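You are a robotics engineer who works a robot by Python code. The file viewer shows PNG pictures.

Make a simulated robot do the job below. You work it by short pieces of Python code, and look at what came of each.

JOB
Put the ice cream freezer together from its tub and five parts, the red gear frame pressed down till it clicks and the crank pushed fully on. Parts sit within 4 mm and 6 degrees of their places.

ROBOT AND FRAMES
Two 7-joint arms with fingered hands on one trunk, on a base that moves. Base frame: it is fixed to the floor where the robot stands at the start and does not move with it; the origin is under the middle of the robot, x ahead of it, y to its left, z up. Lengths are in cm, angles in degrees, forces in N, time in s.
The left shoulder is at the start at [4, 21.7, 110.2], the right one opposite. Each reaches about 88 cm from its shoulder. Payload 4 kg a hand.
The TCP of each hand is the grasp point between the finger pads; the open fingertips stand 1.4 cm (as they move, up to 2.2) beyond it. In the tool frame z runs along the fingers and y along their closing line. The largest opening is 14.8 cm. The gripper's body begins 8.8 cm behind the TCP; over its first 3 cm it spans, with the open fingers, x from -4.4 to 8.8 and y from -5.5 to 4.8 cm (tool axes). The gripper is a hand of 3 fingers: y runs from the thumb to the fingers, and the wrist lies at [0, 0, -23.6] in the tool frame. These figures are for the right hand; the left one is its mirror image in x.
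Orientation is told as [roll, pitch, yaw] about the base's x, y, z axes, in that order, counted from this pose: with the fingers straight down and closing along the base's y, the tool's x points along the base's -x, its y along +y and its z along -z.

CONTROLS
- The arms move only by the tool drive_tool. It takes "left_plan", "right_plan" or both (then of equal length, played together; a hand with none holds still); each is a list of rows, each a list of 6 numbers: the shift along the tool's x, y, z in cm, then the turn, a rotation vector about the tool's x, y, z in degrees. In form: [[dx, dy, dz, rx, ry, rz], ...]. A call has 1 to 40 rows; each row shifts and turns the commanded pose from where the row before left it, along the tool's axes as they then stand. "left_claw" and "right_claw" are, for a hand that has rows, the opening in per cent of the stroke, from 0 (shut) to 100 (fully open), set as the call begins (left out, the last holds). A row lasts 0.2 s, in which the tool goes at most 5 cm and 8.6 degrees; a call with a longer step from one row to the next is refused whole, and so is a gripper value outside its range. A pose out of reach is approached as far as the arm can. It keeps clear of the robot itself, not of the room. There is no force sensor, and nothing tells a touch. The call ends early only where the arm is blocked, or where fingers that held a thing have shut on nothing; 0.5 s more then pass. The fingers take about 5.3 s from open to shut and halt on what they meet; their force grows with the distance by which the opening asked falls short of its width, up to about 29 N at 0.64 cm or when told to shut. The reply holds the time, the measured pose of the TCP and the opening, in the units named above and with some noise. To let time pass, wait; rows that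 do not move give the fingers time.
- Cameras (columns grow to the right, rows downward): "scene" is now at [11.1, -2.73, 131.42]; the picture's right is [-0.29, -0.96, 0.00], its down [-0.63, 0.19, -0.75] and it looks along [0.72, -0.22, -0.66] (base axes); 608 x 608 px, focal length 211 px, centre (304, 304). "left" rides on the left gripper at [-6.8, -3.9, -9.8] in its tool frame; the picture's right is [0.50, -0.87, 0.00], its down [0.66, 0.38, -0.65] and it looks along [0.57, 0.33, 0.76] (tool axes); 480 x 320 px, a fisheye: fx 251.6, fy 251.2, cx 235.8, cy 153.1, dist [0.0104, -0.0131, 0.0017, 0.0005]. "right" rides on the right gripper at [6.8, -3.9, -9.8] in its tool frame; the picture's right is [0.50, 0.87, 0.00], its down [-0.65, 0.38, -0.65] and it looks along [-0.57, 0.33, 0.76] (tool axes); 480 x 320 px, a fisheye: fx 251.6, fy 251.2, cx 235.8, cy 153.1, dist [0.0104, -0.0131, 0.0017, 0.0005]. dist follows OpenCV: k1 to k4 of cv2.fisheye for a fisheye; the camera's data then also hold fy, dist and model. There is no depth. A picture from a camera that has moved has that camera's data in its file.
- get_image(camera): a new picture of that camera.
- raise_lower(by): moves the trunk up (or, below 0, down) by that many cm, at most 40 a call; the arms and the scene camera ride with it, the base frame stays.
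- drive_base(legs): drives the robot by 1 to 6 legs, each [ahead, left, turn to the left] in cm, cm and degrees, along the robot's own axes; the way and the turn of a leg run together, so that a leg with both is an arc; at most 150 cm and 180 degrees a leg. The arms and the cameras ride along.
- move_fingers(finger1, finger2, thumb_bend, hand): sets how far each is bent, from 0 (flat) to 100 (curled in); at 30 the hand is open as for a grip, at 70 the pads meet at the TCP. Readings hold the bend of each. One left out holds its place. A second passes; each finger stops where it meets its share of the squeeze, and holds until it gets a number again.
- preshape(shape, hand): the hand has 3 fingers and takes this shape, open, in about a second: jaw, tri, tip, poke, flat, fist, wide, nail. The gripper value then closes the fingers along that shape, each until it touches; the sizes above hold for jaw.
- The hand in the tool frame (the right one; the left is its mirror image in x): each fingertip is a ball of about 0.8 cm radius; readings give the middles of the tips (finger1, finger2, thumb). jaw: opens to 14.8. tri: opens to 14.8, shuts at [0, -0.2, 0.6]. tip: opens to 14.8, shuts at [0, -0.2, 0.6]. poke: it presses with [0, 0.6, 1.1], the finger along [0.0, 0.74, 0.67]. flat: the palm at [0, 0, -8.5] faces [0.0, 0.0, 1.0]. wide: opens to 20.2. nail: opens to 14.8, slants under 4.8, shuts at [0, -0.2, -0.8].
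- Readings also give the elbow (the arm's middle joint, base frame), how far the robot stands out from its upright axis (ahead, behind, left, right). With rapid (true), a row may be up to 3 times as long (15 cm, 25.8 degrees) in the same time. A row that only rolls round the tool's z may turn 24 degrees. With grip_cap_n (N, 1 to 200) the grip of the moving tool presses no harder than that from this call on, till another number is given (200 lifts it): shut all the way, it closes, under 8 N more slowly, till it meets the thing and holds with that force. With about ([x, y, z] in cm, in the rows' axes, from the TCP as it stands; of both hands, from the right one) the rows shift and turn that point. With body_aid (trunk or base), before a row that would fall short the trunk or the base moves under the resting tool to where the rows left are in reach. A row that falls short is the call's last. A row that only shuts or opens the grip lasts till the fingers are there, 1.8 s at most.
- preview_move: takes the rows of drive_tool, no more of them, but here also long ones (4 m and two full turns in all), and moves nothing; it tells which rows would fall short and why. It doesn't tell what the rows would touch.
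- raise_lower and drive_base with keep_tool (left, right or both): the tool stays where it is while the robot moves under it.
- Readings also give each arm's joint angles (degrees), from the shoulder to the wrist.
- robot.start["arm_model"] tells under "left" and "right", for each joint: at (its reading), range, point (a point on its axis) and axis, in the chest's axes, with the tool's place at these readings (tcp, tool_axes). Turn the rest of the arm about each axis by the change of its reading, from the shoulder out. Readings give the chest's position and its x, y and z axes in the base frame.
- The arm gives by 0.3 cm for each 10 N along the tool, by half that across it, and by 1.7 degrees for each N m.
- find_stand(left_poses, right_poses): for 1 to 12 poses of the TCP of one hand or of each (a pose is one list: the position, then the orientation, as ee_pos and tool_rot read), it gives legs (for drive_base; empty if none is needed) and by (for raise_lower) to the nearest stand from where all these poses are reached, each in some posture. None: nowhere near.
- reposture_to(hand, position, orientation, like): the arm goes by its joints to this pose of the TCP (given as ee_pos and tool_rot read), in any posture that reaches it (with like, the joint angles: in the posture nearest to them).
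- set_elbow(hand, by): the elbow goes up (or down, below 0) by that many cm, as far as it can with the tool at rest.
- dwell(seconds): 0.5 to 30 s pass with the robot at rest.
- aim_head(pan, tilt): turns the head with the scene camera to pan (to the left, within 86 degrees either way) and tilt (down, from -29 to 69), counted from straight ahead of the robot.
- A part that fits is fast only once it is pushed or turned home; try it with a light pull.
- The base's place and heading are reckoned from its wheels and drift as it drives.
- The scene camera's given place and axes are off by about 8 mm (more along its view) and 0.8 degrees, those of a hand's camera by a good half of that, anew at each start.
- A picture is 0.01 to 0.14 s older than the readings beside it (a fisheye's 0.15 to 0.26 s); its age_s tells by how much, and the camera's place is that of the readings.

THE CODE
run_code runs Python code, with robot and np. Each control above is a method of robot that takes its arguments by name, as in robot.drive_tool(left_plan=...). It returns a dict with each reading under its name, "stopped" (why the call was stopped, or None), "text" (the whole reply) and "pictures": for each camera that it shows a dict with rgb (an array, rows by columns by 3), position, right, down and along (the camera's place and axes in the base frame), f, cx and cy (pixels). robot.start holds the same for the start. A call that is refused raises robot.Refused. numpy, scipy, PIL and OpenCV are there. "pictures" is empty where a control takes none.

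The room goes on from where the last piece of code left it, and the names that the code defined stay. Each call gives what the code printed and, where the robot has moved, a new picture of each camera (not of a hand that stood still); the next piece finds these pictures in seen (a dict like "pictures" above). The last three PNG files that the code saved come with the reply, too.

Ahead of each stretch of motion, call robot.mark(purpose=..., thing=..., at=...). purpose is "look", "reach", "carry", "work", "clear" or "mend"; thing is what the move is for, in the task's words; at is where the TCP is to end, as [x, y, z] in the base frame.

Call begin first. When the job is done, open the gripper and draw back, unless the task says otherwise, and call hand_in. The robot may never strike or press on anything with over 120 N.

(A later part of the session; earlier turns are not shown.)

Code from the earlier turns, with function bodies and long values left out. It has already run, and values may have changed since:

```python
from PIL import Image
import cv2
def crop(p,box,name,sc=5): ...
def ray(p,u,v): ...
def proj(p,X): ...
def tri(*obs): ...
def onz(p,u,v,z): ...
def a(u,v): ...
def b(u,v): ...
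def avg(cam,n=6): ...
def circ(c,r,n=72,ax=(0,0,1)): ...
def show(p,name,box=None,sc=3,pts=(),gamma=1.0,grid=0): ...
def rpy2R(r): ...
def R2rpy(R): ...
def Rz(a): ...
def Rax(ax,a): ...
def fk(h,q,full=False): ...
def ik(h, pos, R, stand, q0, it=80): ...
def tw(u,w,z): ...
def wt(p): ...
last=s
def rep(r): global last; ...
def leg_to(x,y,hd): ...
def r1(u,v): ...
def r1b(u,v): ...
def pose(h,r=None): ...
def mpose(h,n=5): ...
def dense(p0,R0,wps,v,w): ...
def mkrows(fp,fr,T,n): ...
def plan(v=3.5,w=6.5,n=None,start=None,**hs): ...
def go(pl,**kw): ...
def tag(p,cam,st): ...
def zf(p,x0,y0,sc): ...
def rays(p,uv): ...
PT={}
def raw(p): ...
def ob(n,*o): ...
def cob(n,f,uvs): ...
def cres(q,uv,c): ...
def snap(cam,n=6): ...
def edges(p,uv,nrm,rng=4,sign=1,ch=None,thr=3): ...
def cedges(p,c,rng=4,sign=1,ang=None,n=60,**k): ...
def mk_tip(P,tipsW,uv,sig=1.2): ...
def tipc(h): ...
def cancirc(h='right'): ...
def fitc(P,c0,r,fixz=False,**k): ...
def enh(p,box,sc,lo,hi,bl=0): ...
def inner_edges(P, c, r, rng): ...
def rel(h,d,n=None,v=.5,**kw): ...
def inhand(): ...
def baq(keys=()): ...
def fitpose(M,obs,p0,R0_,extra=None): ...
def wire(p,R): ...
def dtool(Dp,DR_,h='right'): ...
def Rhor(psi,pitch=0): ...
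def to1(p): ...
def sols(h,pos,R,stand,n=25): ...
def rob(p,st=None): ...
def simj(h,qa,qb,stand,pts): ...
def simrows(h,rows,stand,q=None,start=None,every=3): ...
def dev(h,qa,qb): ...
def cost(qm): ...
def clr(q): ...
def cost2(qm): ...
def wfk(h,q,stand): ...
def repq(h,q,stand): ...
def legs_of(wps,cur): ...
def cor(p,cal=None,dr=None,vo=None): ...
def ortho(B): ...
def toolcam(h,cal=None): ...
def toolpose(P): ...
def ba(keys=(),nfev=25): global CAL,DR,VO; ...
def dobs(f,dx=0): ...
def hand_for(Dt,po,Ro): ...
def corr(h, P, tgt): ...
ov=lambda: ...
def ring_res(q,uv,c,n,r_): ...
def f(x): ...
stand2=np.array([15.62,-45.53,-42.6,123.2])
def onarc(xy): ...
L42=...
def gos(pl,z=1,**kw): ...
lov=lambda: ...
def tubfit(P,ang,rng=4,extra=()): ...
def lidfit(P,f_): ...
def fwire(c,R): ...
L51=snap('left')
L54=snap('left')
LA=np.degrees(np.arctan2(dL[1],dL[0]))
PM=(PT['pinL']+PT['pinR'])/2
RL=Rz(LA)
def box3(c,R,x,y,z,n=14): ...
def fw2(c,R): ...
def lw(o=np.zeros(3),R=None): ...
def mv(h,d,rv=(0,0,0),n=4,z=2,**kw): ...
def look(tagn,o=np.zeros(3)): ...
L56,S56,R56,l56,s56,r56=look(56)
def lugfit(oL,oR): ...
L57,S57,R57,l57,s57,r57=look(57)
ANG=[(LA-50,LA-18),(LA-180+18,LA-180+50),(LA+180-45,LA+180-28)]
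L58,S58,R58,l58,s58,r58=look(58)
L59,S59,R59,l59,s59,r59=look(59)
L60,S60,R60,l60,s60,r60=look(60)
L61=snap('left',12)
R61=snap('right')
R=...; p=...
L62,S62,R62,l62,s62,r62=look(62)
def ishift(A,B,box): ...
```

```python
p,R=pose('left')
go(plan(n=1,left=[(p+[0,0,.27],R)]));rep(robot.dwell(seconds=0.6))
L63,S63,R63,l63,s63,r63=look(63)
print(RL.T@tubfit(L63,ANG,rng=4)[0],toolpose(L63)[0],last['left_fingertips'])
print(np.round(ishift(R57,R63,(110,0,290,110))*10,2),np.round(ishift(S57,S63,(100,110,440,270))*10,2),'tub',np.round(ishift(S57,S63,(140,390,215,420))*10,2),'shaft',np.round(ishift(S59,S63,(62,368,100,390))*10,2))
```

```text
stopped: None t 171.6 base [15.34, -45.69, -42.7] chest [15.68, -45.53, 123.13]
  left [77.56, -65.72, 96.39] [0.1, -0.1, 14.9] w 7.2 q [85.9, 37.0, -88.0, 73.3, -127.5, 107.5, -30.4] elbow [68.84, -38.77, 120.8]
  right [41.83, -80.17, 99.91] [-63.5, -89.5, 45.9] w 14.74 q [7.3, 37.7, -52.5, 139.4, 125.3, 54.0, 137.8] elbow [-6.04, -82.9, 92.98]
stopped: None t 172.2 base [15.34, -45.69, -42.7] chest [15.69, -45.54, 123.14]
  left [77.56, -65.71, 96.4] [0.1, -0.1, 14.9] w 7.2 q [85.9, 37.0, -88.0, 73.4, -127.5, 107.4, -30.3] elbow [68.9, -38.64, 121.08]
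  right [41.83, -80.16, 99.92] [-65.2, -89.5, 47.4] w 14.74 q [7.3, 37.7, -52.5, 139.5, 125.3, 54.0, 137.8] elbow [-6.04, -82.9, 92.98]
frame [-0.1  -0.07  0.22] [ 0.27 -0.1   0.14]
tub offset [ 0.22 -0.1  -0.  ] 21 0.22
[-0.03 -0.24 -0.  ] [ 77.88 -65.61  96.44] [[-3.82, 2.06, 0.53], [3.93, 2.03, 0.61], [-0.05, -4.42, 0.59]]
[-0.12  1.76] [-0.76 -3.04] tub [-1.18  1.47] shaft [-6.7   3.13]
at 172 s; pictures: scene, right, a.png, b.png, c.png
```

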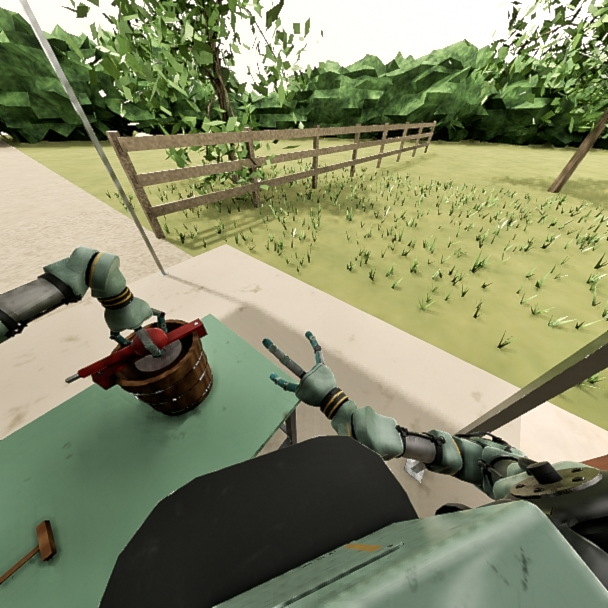

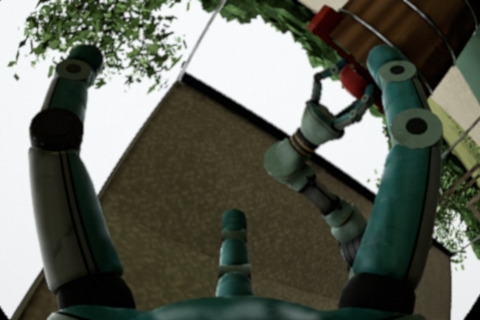

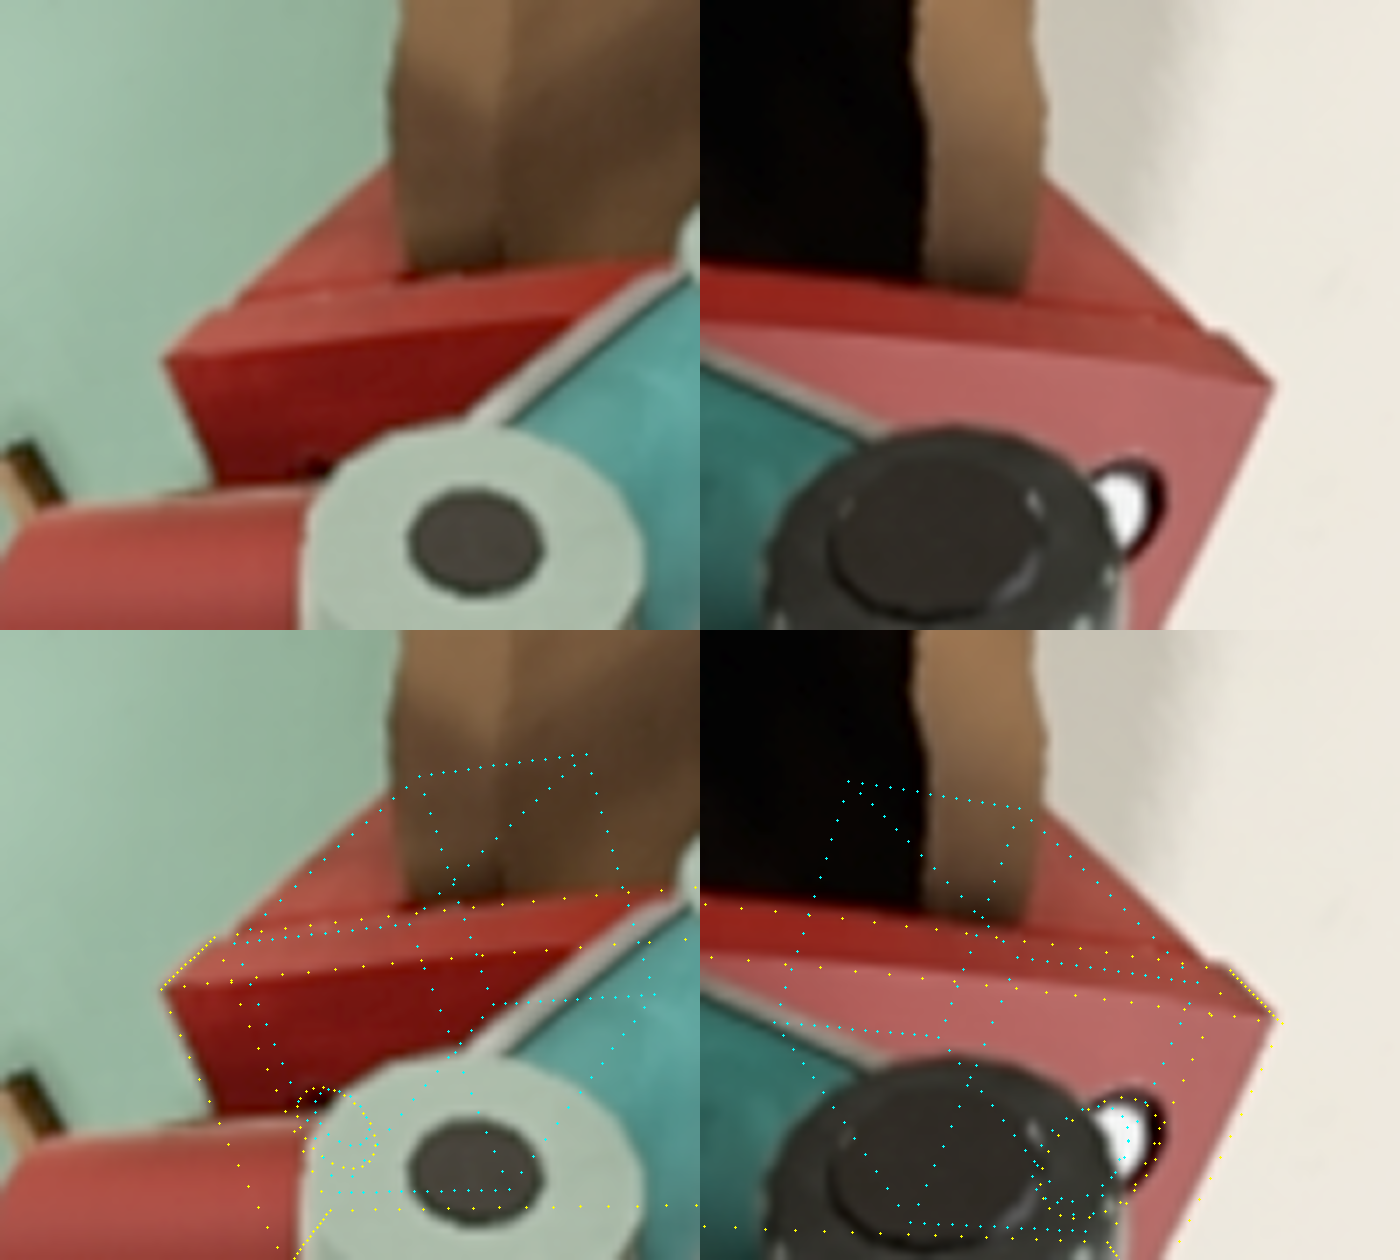

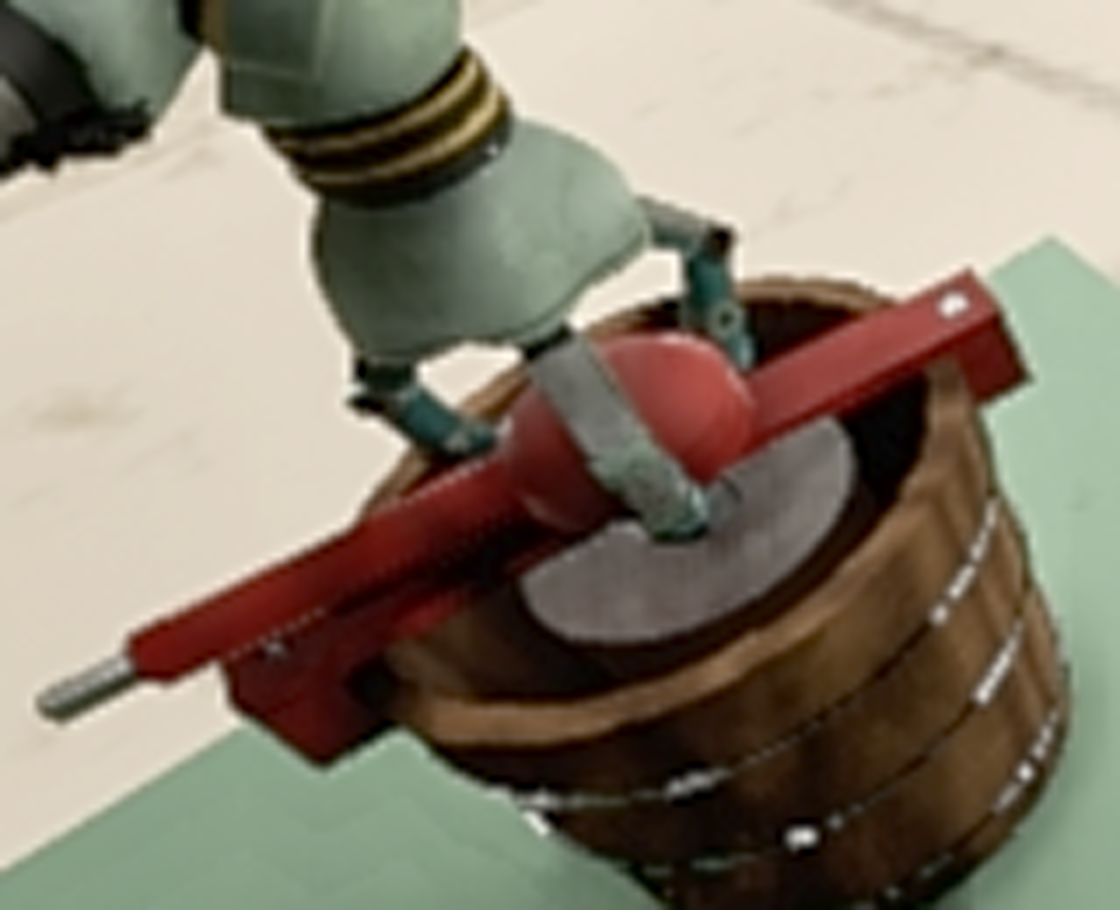

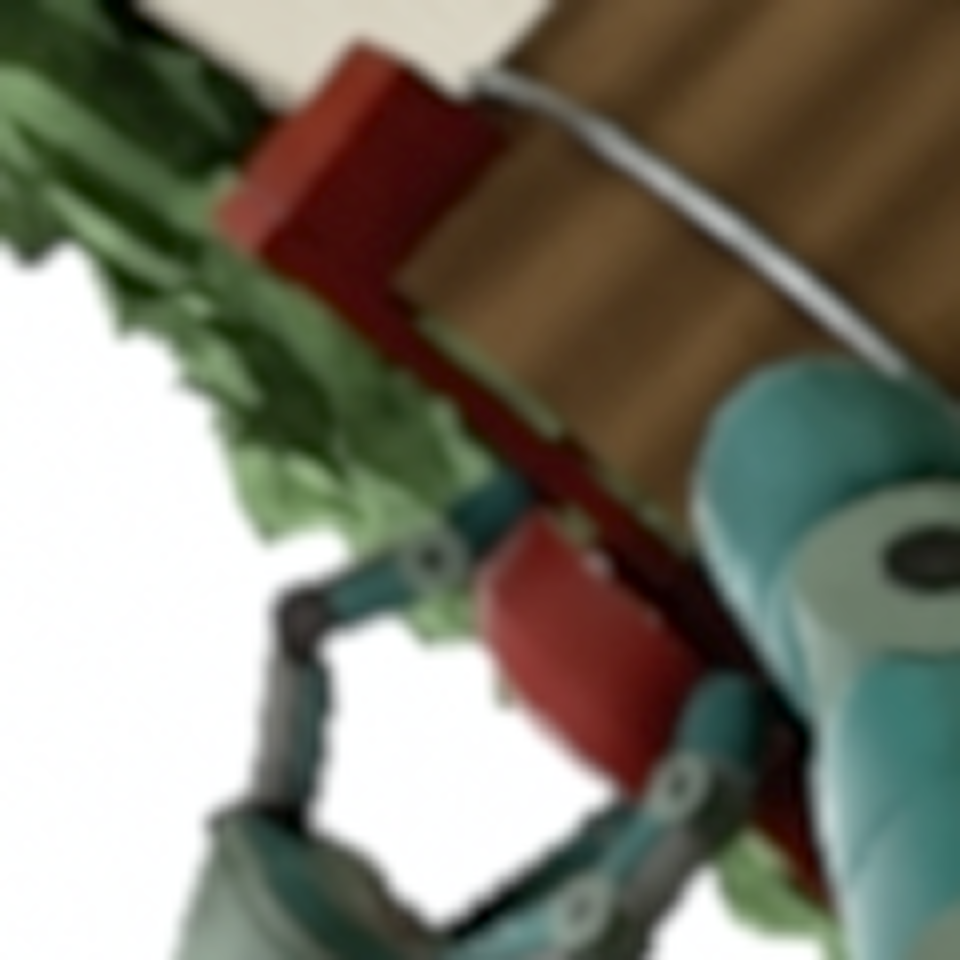

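```python
print(robot.start['arm_model']['left']['range'])
pics={k:v for k,v in globals().items() if isinstance(v,dict) and 'rgb' in v and 'cam' in v and k[0] in 'LRS' and k[1:].isdigit()}
hub=np.array([55,-14.3,71.4]);tiles=[];names=[];seenp=[]
for k,P in pics.items():
    try:q=cor(P)
    except Exception as e: continue
    d=hub-q['position']
    if d@q['along']<0.2*np.linalg.norm(d): continue
    u,v=proj(q,hub)[0];H,W=q['rgb'].shape[:2]
    if not(5<u<W-5 and 5<v<H-5): continue
    if any(np.linalg.norm(q['position']-s)<1 for s in seenp): continue
    seenp.append(q['position'])
    r=int(max(14,q['f']*5/np.linalg.norm(d)));im=cv2.getRectSubPix(np.asarray(q['rgb']).astype(np.uint8),(2*r,2*r),(float(u),float(v)))
    im=cv2.resize((255*(im/255.)**.7).astype(np.uint8),(240,240),interpolation=cv2.INTER_CUBIC);cv2.putText(im,k,(4,18),0,.6,(255,255,0),2);tiles.append(im);print(k,(-d).round(0),round(np.linalg.norm(d)),(round(u),round(v)))
while len(tiles)%6: tiles.append(np.zeros((240,240,3),np.uint8))
Image.fromarray(np.vstack([np.hstack(tiles[i:i+6]) for i in range(0,len(tiles),6)])).save('a.png')
```

```text
[[-66.0, 170.0], [-23.0, 147.0], [-147.0, 147.0], [2.0, 144.0], [-164.0, 164.0], [-164.0, 164.0], [-172.0, 172.0]]
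S0 [-44.  11.  59.] 75 (298, 346)
R1 [-23. -41.  46.] 66 (326, 155)
S2 [-22.   5.  72.] 76 (300, 433)
L2 [19.  4. 58.] 62 (289, 38)
R3 [ 27. -14.  59.] 66 (360, 5)
S3 [-23.  12.  72.] 77 (373, 458)
L3 [11. 36. 59.] 70 (369, 53)
L26 [13. 45. 58.] 75 (263, 140)
L27 [  3. -73.  58.] 93 (31, 95)
L28 [  4. -74.  49.] 89 (15, 113)
L31 [ 26. -59.  54.] 84 (210, 189)
L32 [ 26. -58.  48.] 80 (211, 209)
L33 [ 26. -58.  37.] 73 (208, 237)
L34 [ 25. -57.  50.] 80 (209, 201)
L35 [ 32. -62.  42.] 82 (220, 229)
L37 [ 29. -59.  46.] 80 (216, 212)
L38 [ 26. -58.  41.] 76 (210, 222)
L39 [ 26. -59.  32.] 71 (227, 249)
L42 [23. 28. 18.] 40 (313, 243)
L43 [23. 27. 12.] 38 (315, 282)
L44 [23. 28. 13.] 38 (317, 271)
L49 [ 31. -49.  42.] 71 (14, 87)
L50 [27. -7. 28.] 39 (223, 165)
L52 [26. -6. 13.] 30 (218, 254)
L54 [27. -6. 16.] 32 (221, 234)
L55 [ 30. -54.  40.] 74 (77, 178)
L56 [ 31. -53.  37.] 72 (71, 183)
L58 [ 30. -54.  35.] 71 (69, 188)
at 172 s; pictures: a.png
```

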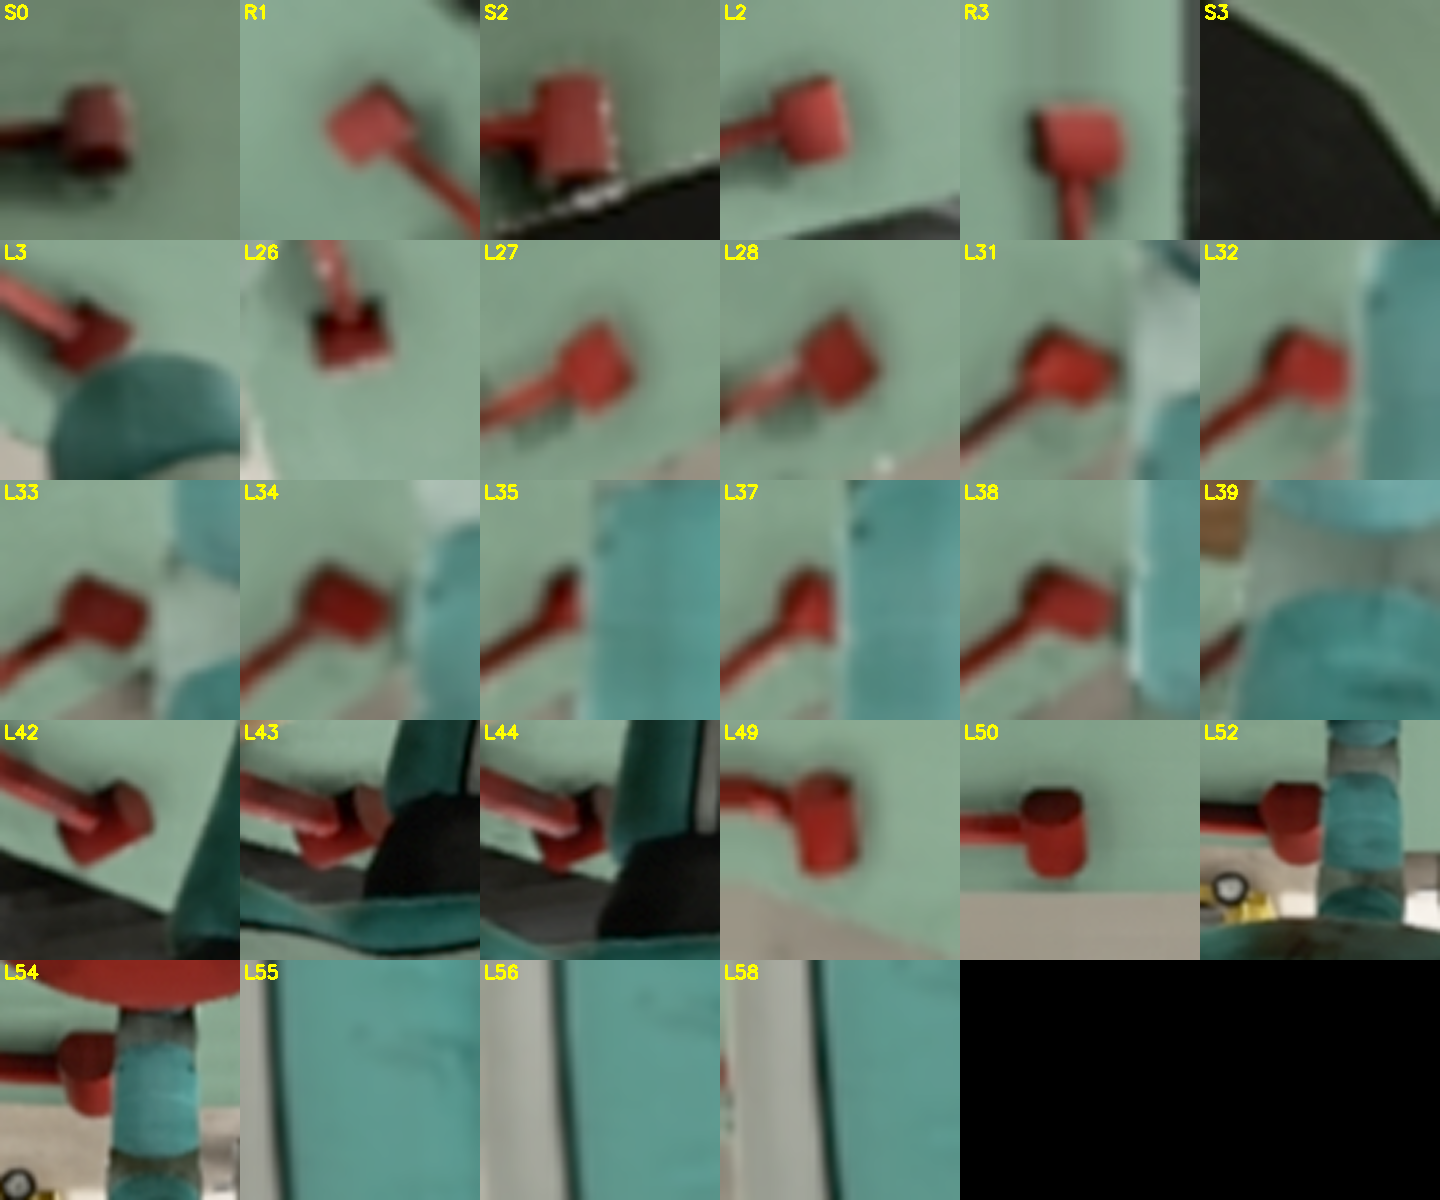

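```python
c1=show(cor(L51),'a.png',(120,112,235,185),12,gamma=.65)
c2=show(cor(L54),'b.png',(100,175,230,255),11,gamma=.65)
print(proj(cor(L42),[hub,PT['hend'],[57.2,-1.7,71]]))
c3=show(cor(L42),'c.png',(215,150,340,265),10,gamma=.65)
```

```text
[[313.05 242.98]
 [303.04 179.05]
 [254.2  210.78]]
at 172 s; pictures: a.png, b.png, c.png
```

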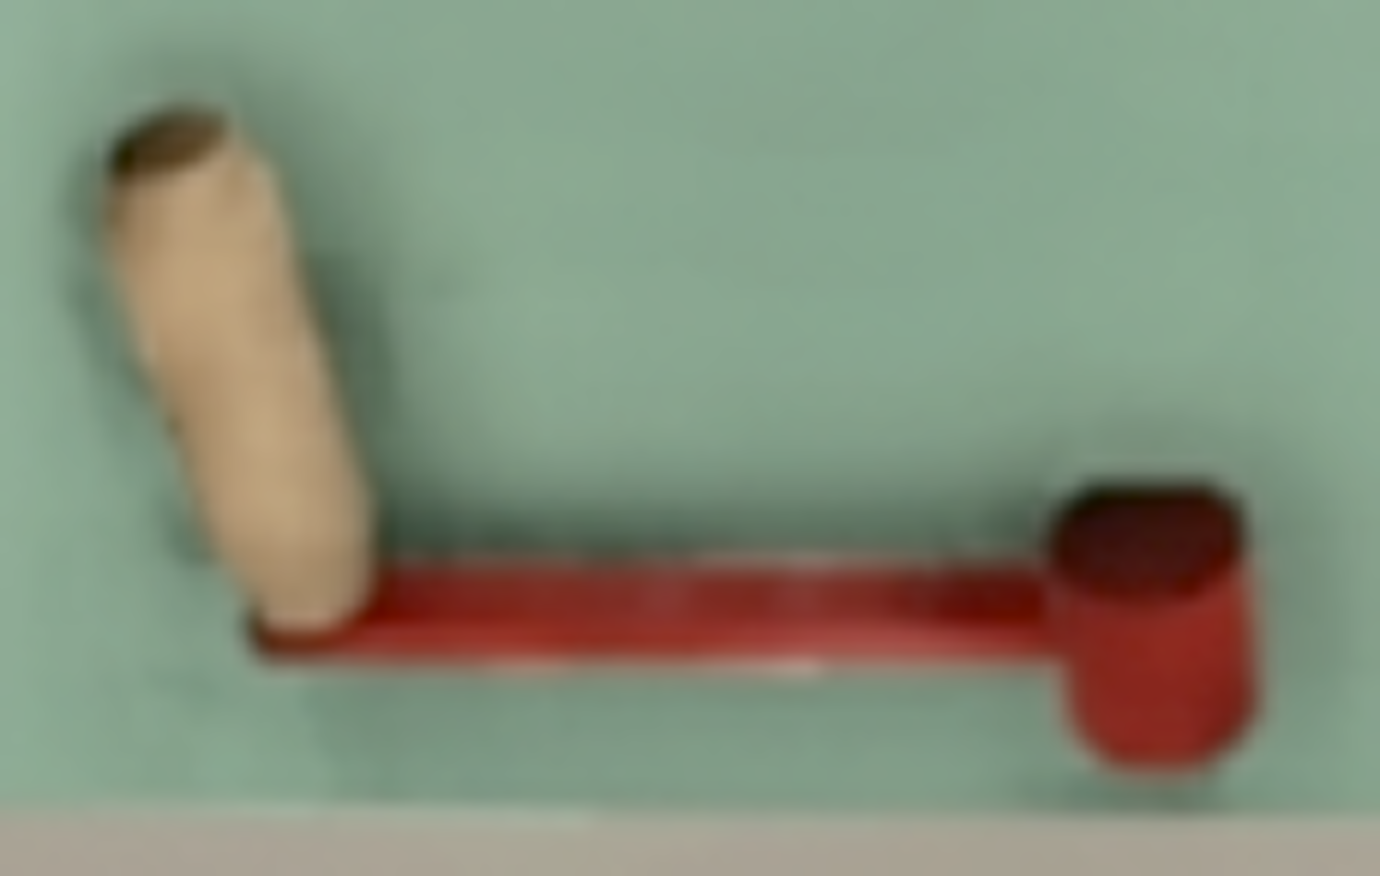

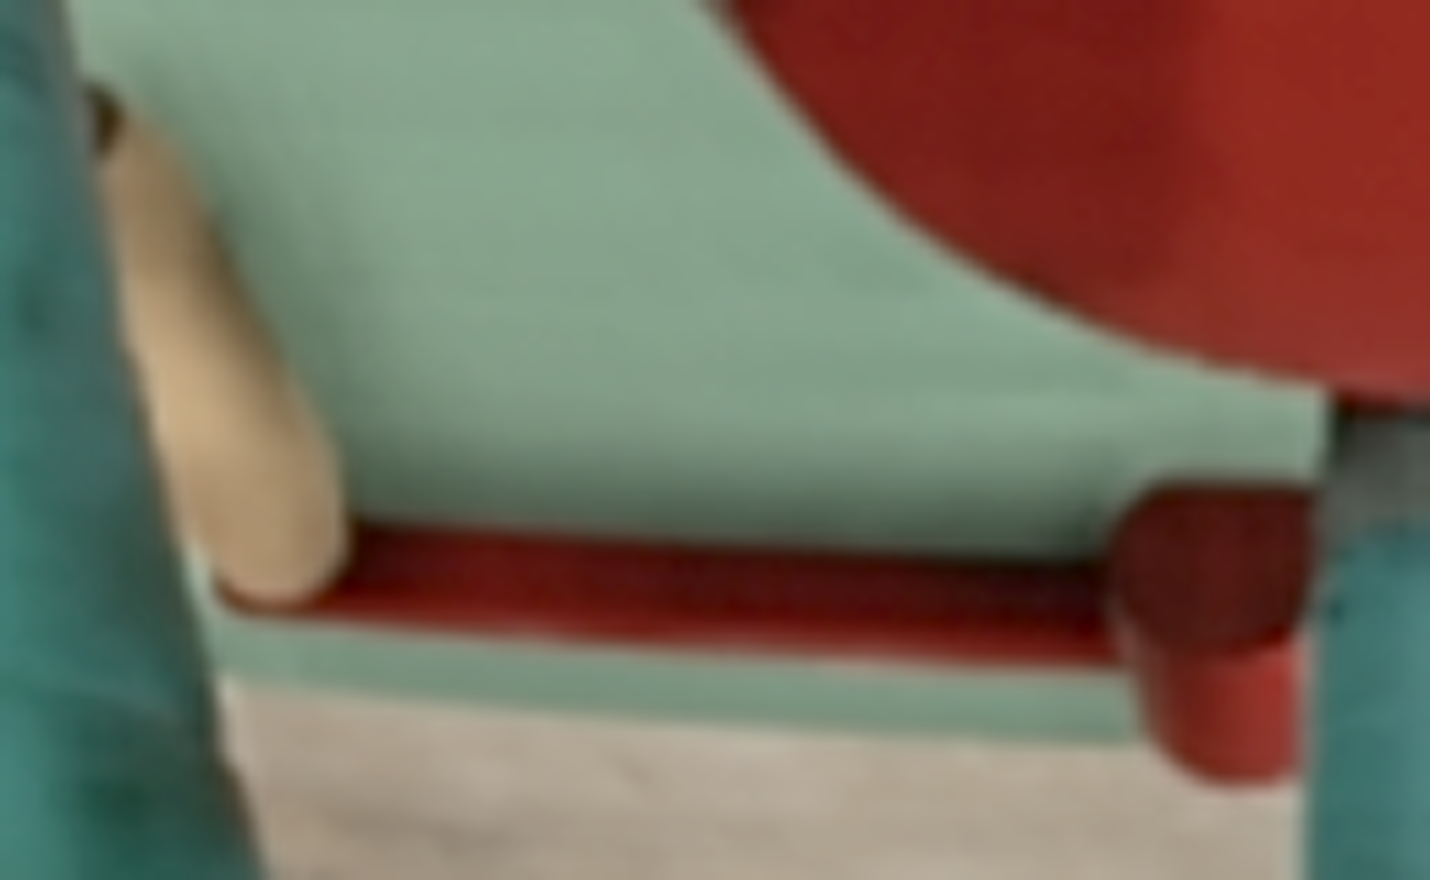

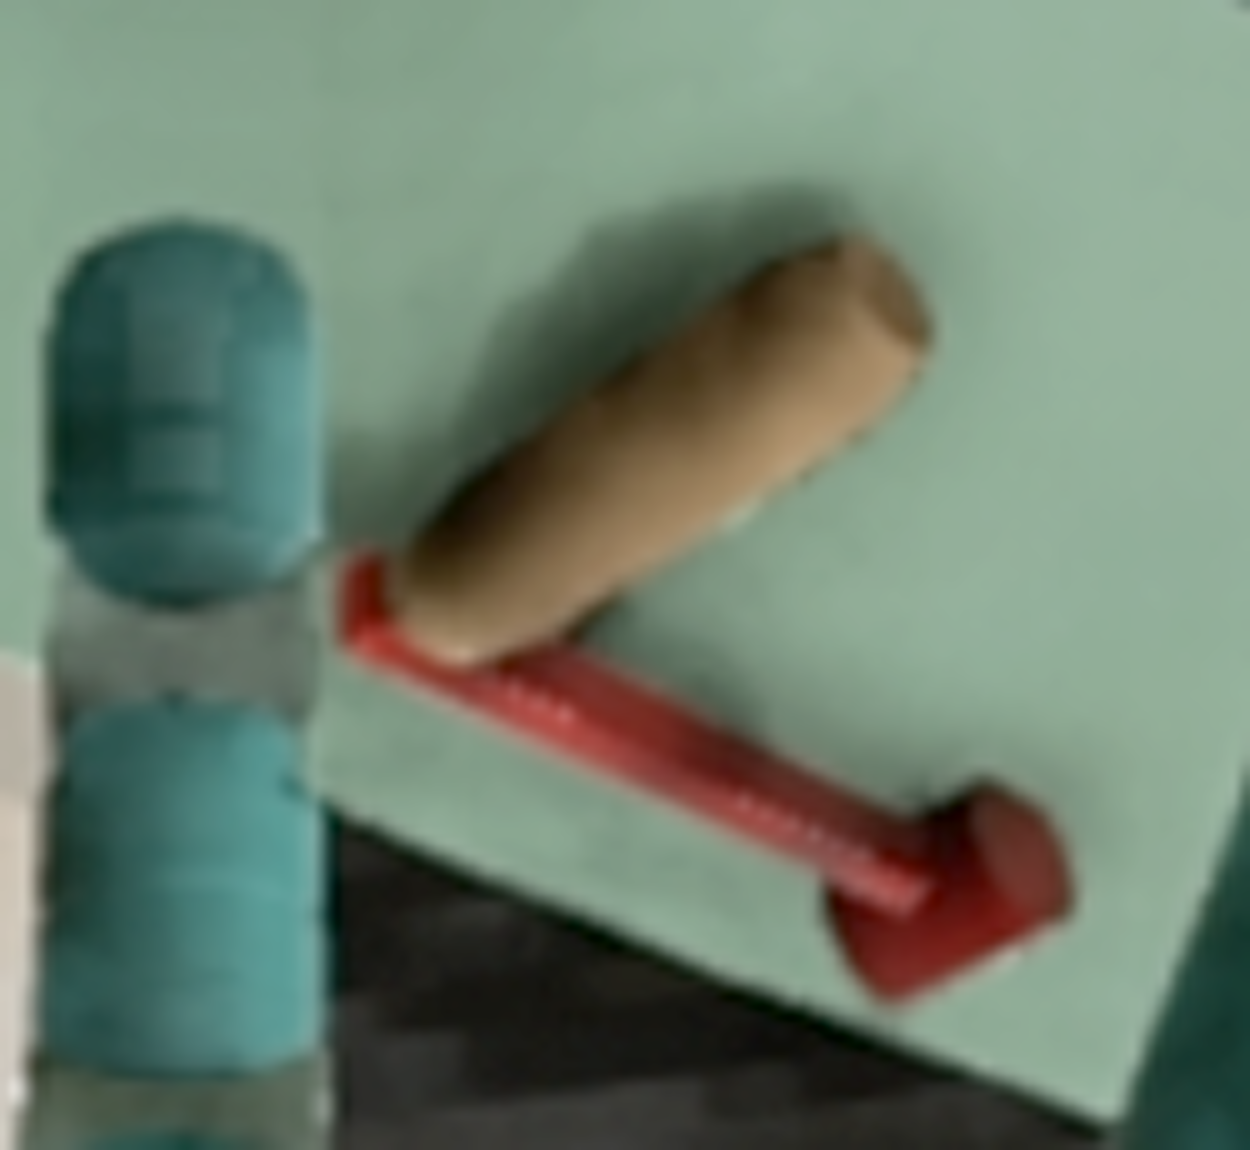

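```python
cf,e=tri(c1(1147,535),c2(1222,552),c3(1022,843));print('closed face',cf,e)
he,e=tri(c1(168,145),c3(888,290));print('handle end',he,e)
a1=onz(*c1(400,662),71.8);a2=onz(*c1(1050,662),71.8);print(a1,a2,np.degrees(np.arctan2(*(a1-a2)[1::-1])))
a1=onz(*c3(360,660),71.8);a2=onz(*c3(900,918),71.8);print(a1,a2,np.degrees(np.arctan2(*(a1-a2)[1::-1])))
def cw(c,R,hl=1.5,r=1.35):
    o=[circ(c+R@[x,0,0],r,40,R[:,0]) for x in (-hl,hl)]+[box3(c,R,(-.3,.3),(1.1,12.8),(-.8,.8),8),np.linspace(c+R@[.3,1.1,.8],c+R@[.3,12.8,.8],40),np.linspace(c+R@[-.3,1.1,.8],c+R@[-.3,12.8,.8],40),np.linspace(c+R@[.3,1.1,-.8],c+R@[.3,12.8,-.8],40)]
    o+=[circ(c+R@[x,12,0],rr,24,R[:,0]) for x,rr in ((.3,.8),(1.3,1.1),(6.8,1.1),(7.8,.8))]
    return np.concatenate(o)
CA=-8.7;RC=Rz(CA);CC=cf-RC@[1.5,0,0];print(CC,RC.T@(he-CC))
show(cor(L51),'a.png',(120,112,235,185),12,gamma=.65,pts=[cw(CC,RC)])
show(cor(L42),'b.png',(215,150,340,265),9,gamma=.65,pts=[cw(CC,RC)])
RS=Rz(LA+.25);FS=PM+[0,0,.05]
sw=np.concatenate([box3(FS+[0,0,2.15],RS,(15.5,18.5),(-.5,.5),(-.5,.5),8),circ(FS+RS@[15.5,0,2.15],1.1,30,RS[:,0])])
show(cor(S62),'t1.png',(58,355,118,400),12,gamma=.7,pts=[sw,fw2(FS,RS)]);show(cor(L62),'t2.png',(0,115,60,160+10),12,gamma=.7,pts=[sw,fw2(FS,RS)])
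Image.fromarray(np.vstack([np.array(Image.open('t1.png')),np.array(Image.open('t2.png'))])).save('c.png')
```

```text
closed face [ 56.71 -13.46  70.96] [0.07, 0.1, 0.07]
handle end [64.73 -3.08 70.91] [0.04, 0.04]
[56.74 -3.33 71.8 ] [ 55.49 -12.04  71.8 ] 81.84994935232574
[57.05 -1.22 71.8 ] [ 55.32 -12.03  71.8 ] 80.94001637435136
[ 55.23 -13.23  70.96] [ 7.86 11.47 -0.05]
at 172 s; pictures: t1.png, t2.png, c.png
```

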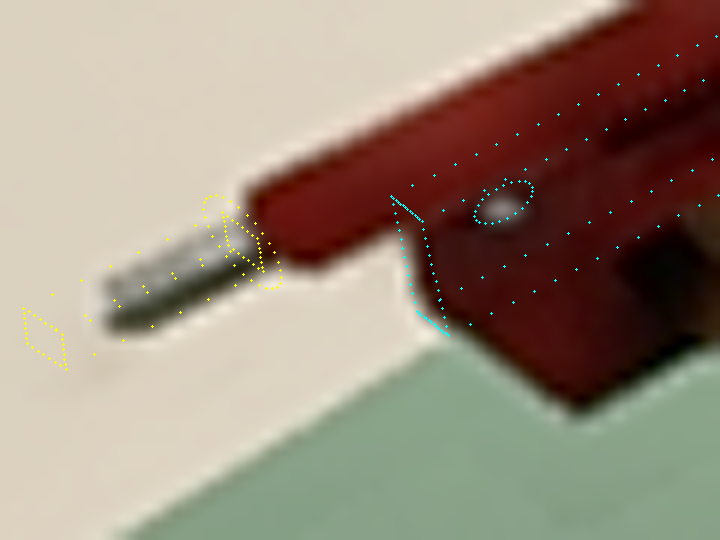

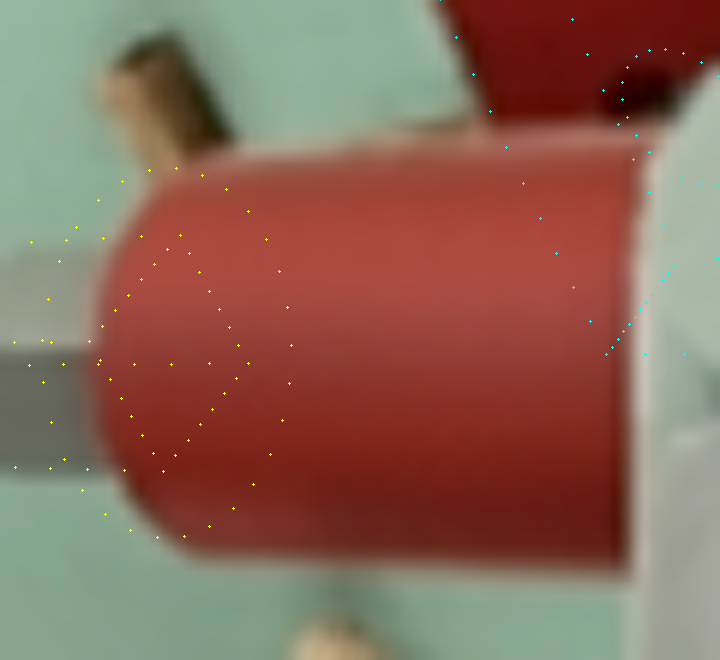

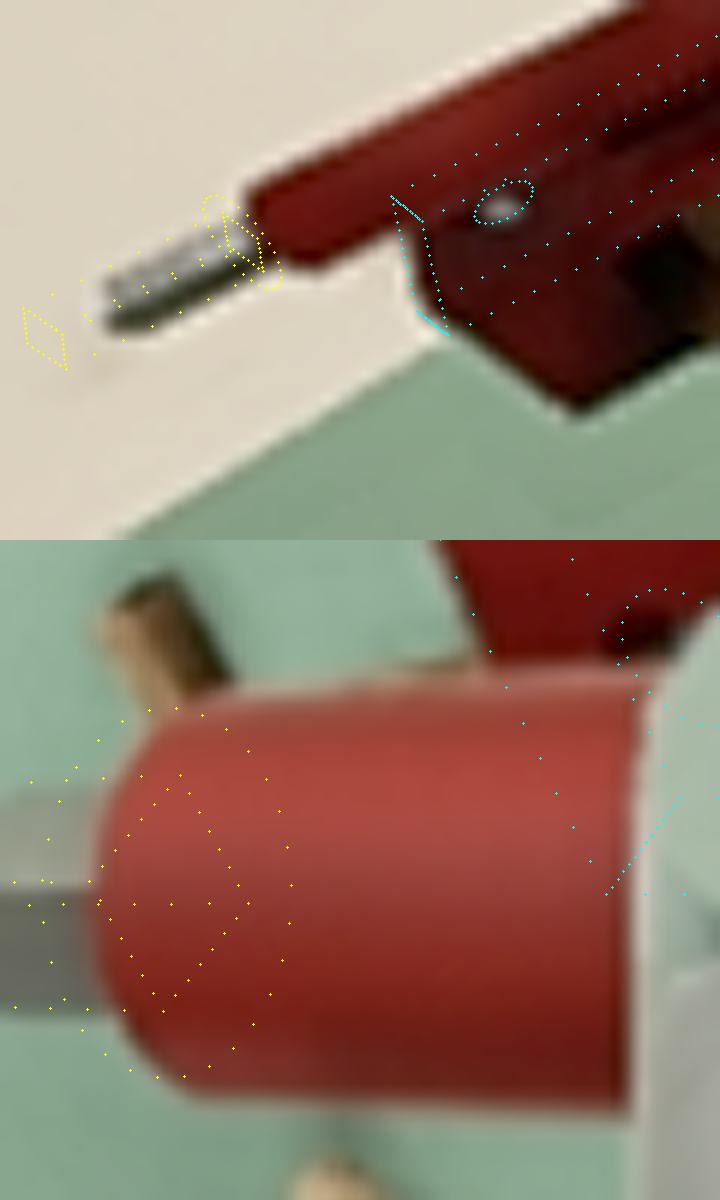

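```python
def cw(c,R,hl=1.5,r=1.35):
    o=[circ(c+R@[x,0,0],r,40,R[:,0]) for x in (-hl,hl)]+[box3(c,R,(-.3,.3),(1.1,12.3),(-.8,.8),8),np.linspace(c+R@[.3,1.1,.8],c+R@[.3,12.3,.8],40),np.linspace(c+R@[-.3,1.1,.8],c+R@[-.3,12.3,.8],40),np.linspace(c+R@[.3,1.1,-.8],c+R@[.3,12.3,-.8],40)]
    o+=[circ(c+R@[x,11.5,0],rr,24,R[:,0]) for x,rr in ((.3,.8),(1.3,1.1),(6.8,1.1),(7.8,.8))]
    return np.concatenate(o)
show(cor(L51),'a.png',(120,112,235,185),12,gamma=.65,pts=[cw(CC,RC)])
show(cor(L42),'b.png',(215,150,340,265),9,gamma=.65,pts=[cw(CC,RC)])
HS=FS+RS@[16.6,0,2.15];print(HS)
for yw in (-159,-129,-99,-69,-39,-9,21,51,81,111):
    q,e,P=ik('left',CC+[0,0,.6],rpy2R([0,0,yw]),stand2,np.array([78,86,-131,92,-105,42,max(-170,yw-50.)]),200)
    q2,e2,P2=ik('left',HS+[0,0,.6],rpy2R([0,0,yw+83]),stand2,np.array([86,55,-88,93,-127,107,min(170,yw+83-46.)]),200)
    print(yw,q.round(0),round(e,1),P[3].round(0),'|',q2.round(0),round(e2,1))
```

```text
[ 82.09 -49.58  96.6 ]
-159 [  66.   95. -145.  115. -161.   29. -152.] 0.0 [ 56.  -4. 121.] | [  87.   59.  -89.   84. -125.  106. -132.] 0.0
-129 [  66.   95. -145.  115. -161.   29. -122.] 0.0 [ 56.  -4. 121.] | [  87.   59.  -89.   84. -125.  106. -102.] 0.0
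-99 [  66.   95. -145.  115. -161.   29.  -92.] 0.0 [ 56.  -4. 121.] | [  87.   59.  -89.   84. -125.  106.  -72.] 0.0
-69 [  66.   95. -145.  115. -161.   29.  -62.] 0.0 [ 56.  -4. 121.] | [  87.   59.  -89.   84. -125.  106.  -42.] 0.0
-39 [  66.   95. -145.  115. -161.   29.  -32.] 0.0 [ 56.  -4. 121.] | [  87.   59.  -89.   84. -125.  106.  -12.] 0.0
-9 [  66.   95. -145.  115. -161.   29.   -2.] 0.0 [ 56.  -4. 121.] | [  87.   59.  -89.   84. -125.  106.   18.] 0.0
21 [  66.   95. -145.  115. -161.   29.   28.] 0.0 [ 56.  -4. 121.] | [  87.   59.  -89.   84. -125.  106.   48.] 0.0
51 [  66.   95. -145.  115. -161.   29.   58.] 0.0 [ 56.  -4. 121.] | [  87.   59.  -89.   84. -125.  106.   78.] 0.0
81 [  66.   95. -145.  115. -161.   29.   88.] 0.0 [ 56.  -4. 121.] | [  87.   59.  -89.   84. -125.  106.  108.] 0.0
111 [  66.   95. -145.  115. -161.   29.  118.] 0.0 [ 56.  -4. 121.] | [  87.   59.  -89.   84. -125.  106.  138.] 0.0
at 172 s; pictures: a.png, b.png
```

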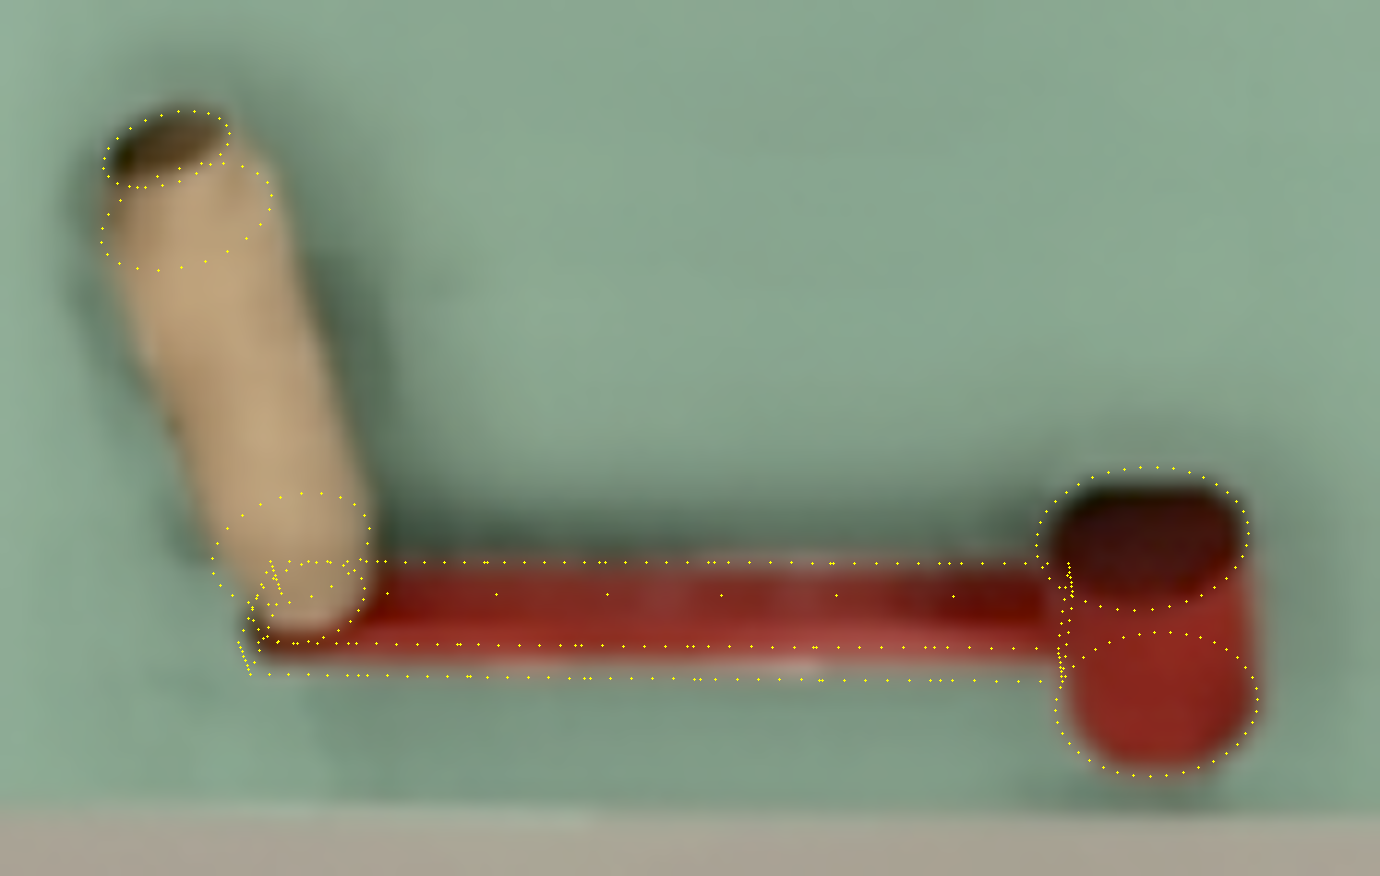

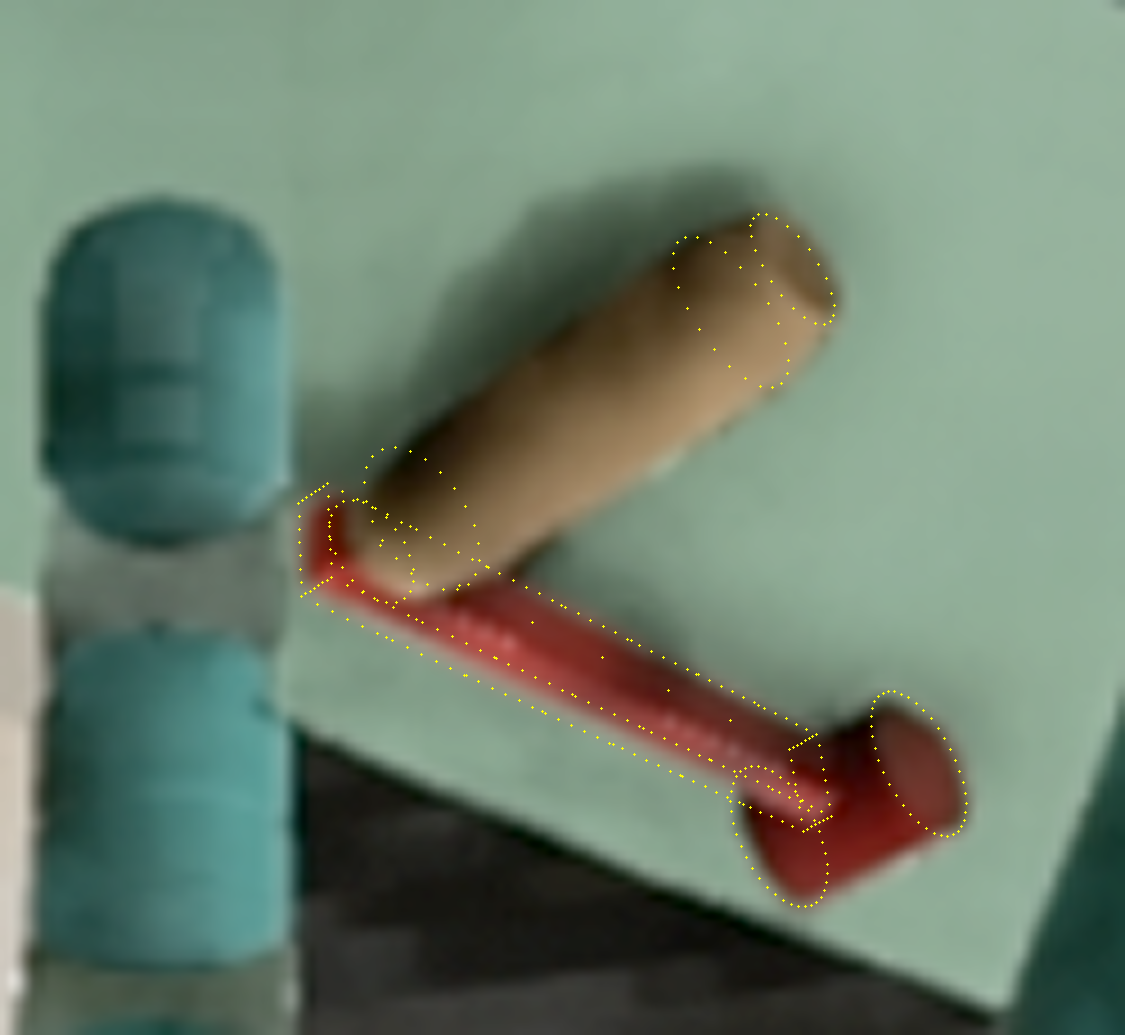

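```python
p,R=pose('left');YG=CA-150
wp=[(p+[0,.1,5.5],R),(np.array([75,-55,104.]),rpy2R([0,0,-20])),(np.array([67,-35,100.]),rpy2R([0,0,-85])),(np.array([58,-18,89.]),rpy2R([0,0,-145])),(np.array([CC[0],CC[1],79.5]),rpy2R([0,0,YG]))]
pl=plan(v=3.5,w=7.5,left=wp);print(len(pl['left_plan']))
simrows('left',pl['left_plan'],stand2,every=3)
print(robot.preview_move(left_plan=pl['left_plan']+[[0,0,7.9,0,0,0]])['text'][:700])
```

```text
28
2 [ 77. -65. 102.] [  93.   37.  -90.   73. -126.  113.  -38.] 0.0 [ 69. -39. 125.]
5 [ 76. -58. 104.] [  96.   49.  -92.   90. -123.  113.  -55.] 0.0 [ 70. -31. 126.]
8 [ 74. -51. 104.] [  99.   61.  -95.  104. -121.  112.  -75.] 0.0 [ 69. -23. 126.]
11 [ 71. -44. 102.] [ 102.   73.  -99.  116. -122.  111.  -96.] 0.0 [ 66. -16. 125.]
14 [ 68. -37. 101.] [ 103.   85. -102.  127. -124.  110. -120.] 0.0 [ 62. -10. 124.]
17 [ 65. -30.  98.] [ 102.   98. -104.  134. -128.  109. -147.] 0.0 [ 56.  -4. 122.]
20 [ 61. -24.  94.] [  82.  111.  -97.  138. -127.   93. -170.] 0.1 [ 49.   1. 124.]
23 [ 58. -18.  89.] [  29.  116.  -84.  137. -127.   45. -170.] 0.0 [ 52.  -3. 135.]
26 [ 56. -14.  81.] [  31.  108. -103.  128. -147.   33. -165.] 0.0 [ 54.  -3. 130.]
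27 [ 55. -13.  79.] [  32.  106. -106.  126. -150.   31. -163.] 0.0 [ 54.  -3. 129.]
every row is in reach
left fingertips at the last pose, as now bent (base frame): [[52.5, -16.5, 71.4], [59.7, -13.7, 71.4], [53.7, -9.1, 71.4]]
at 172 s; pictures: scene
```

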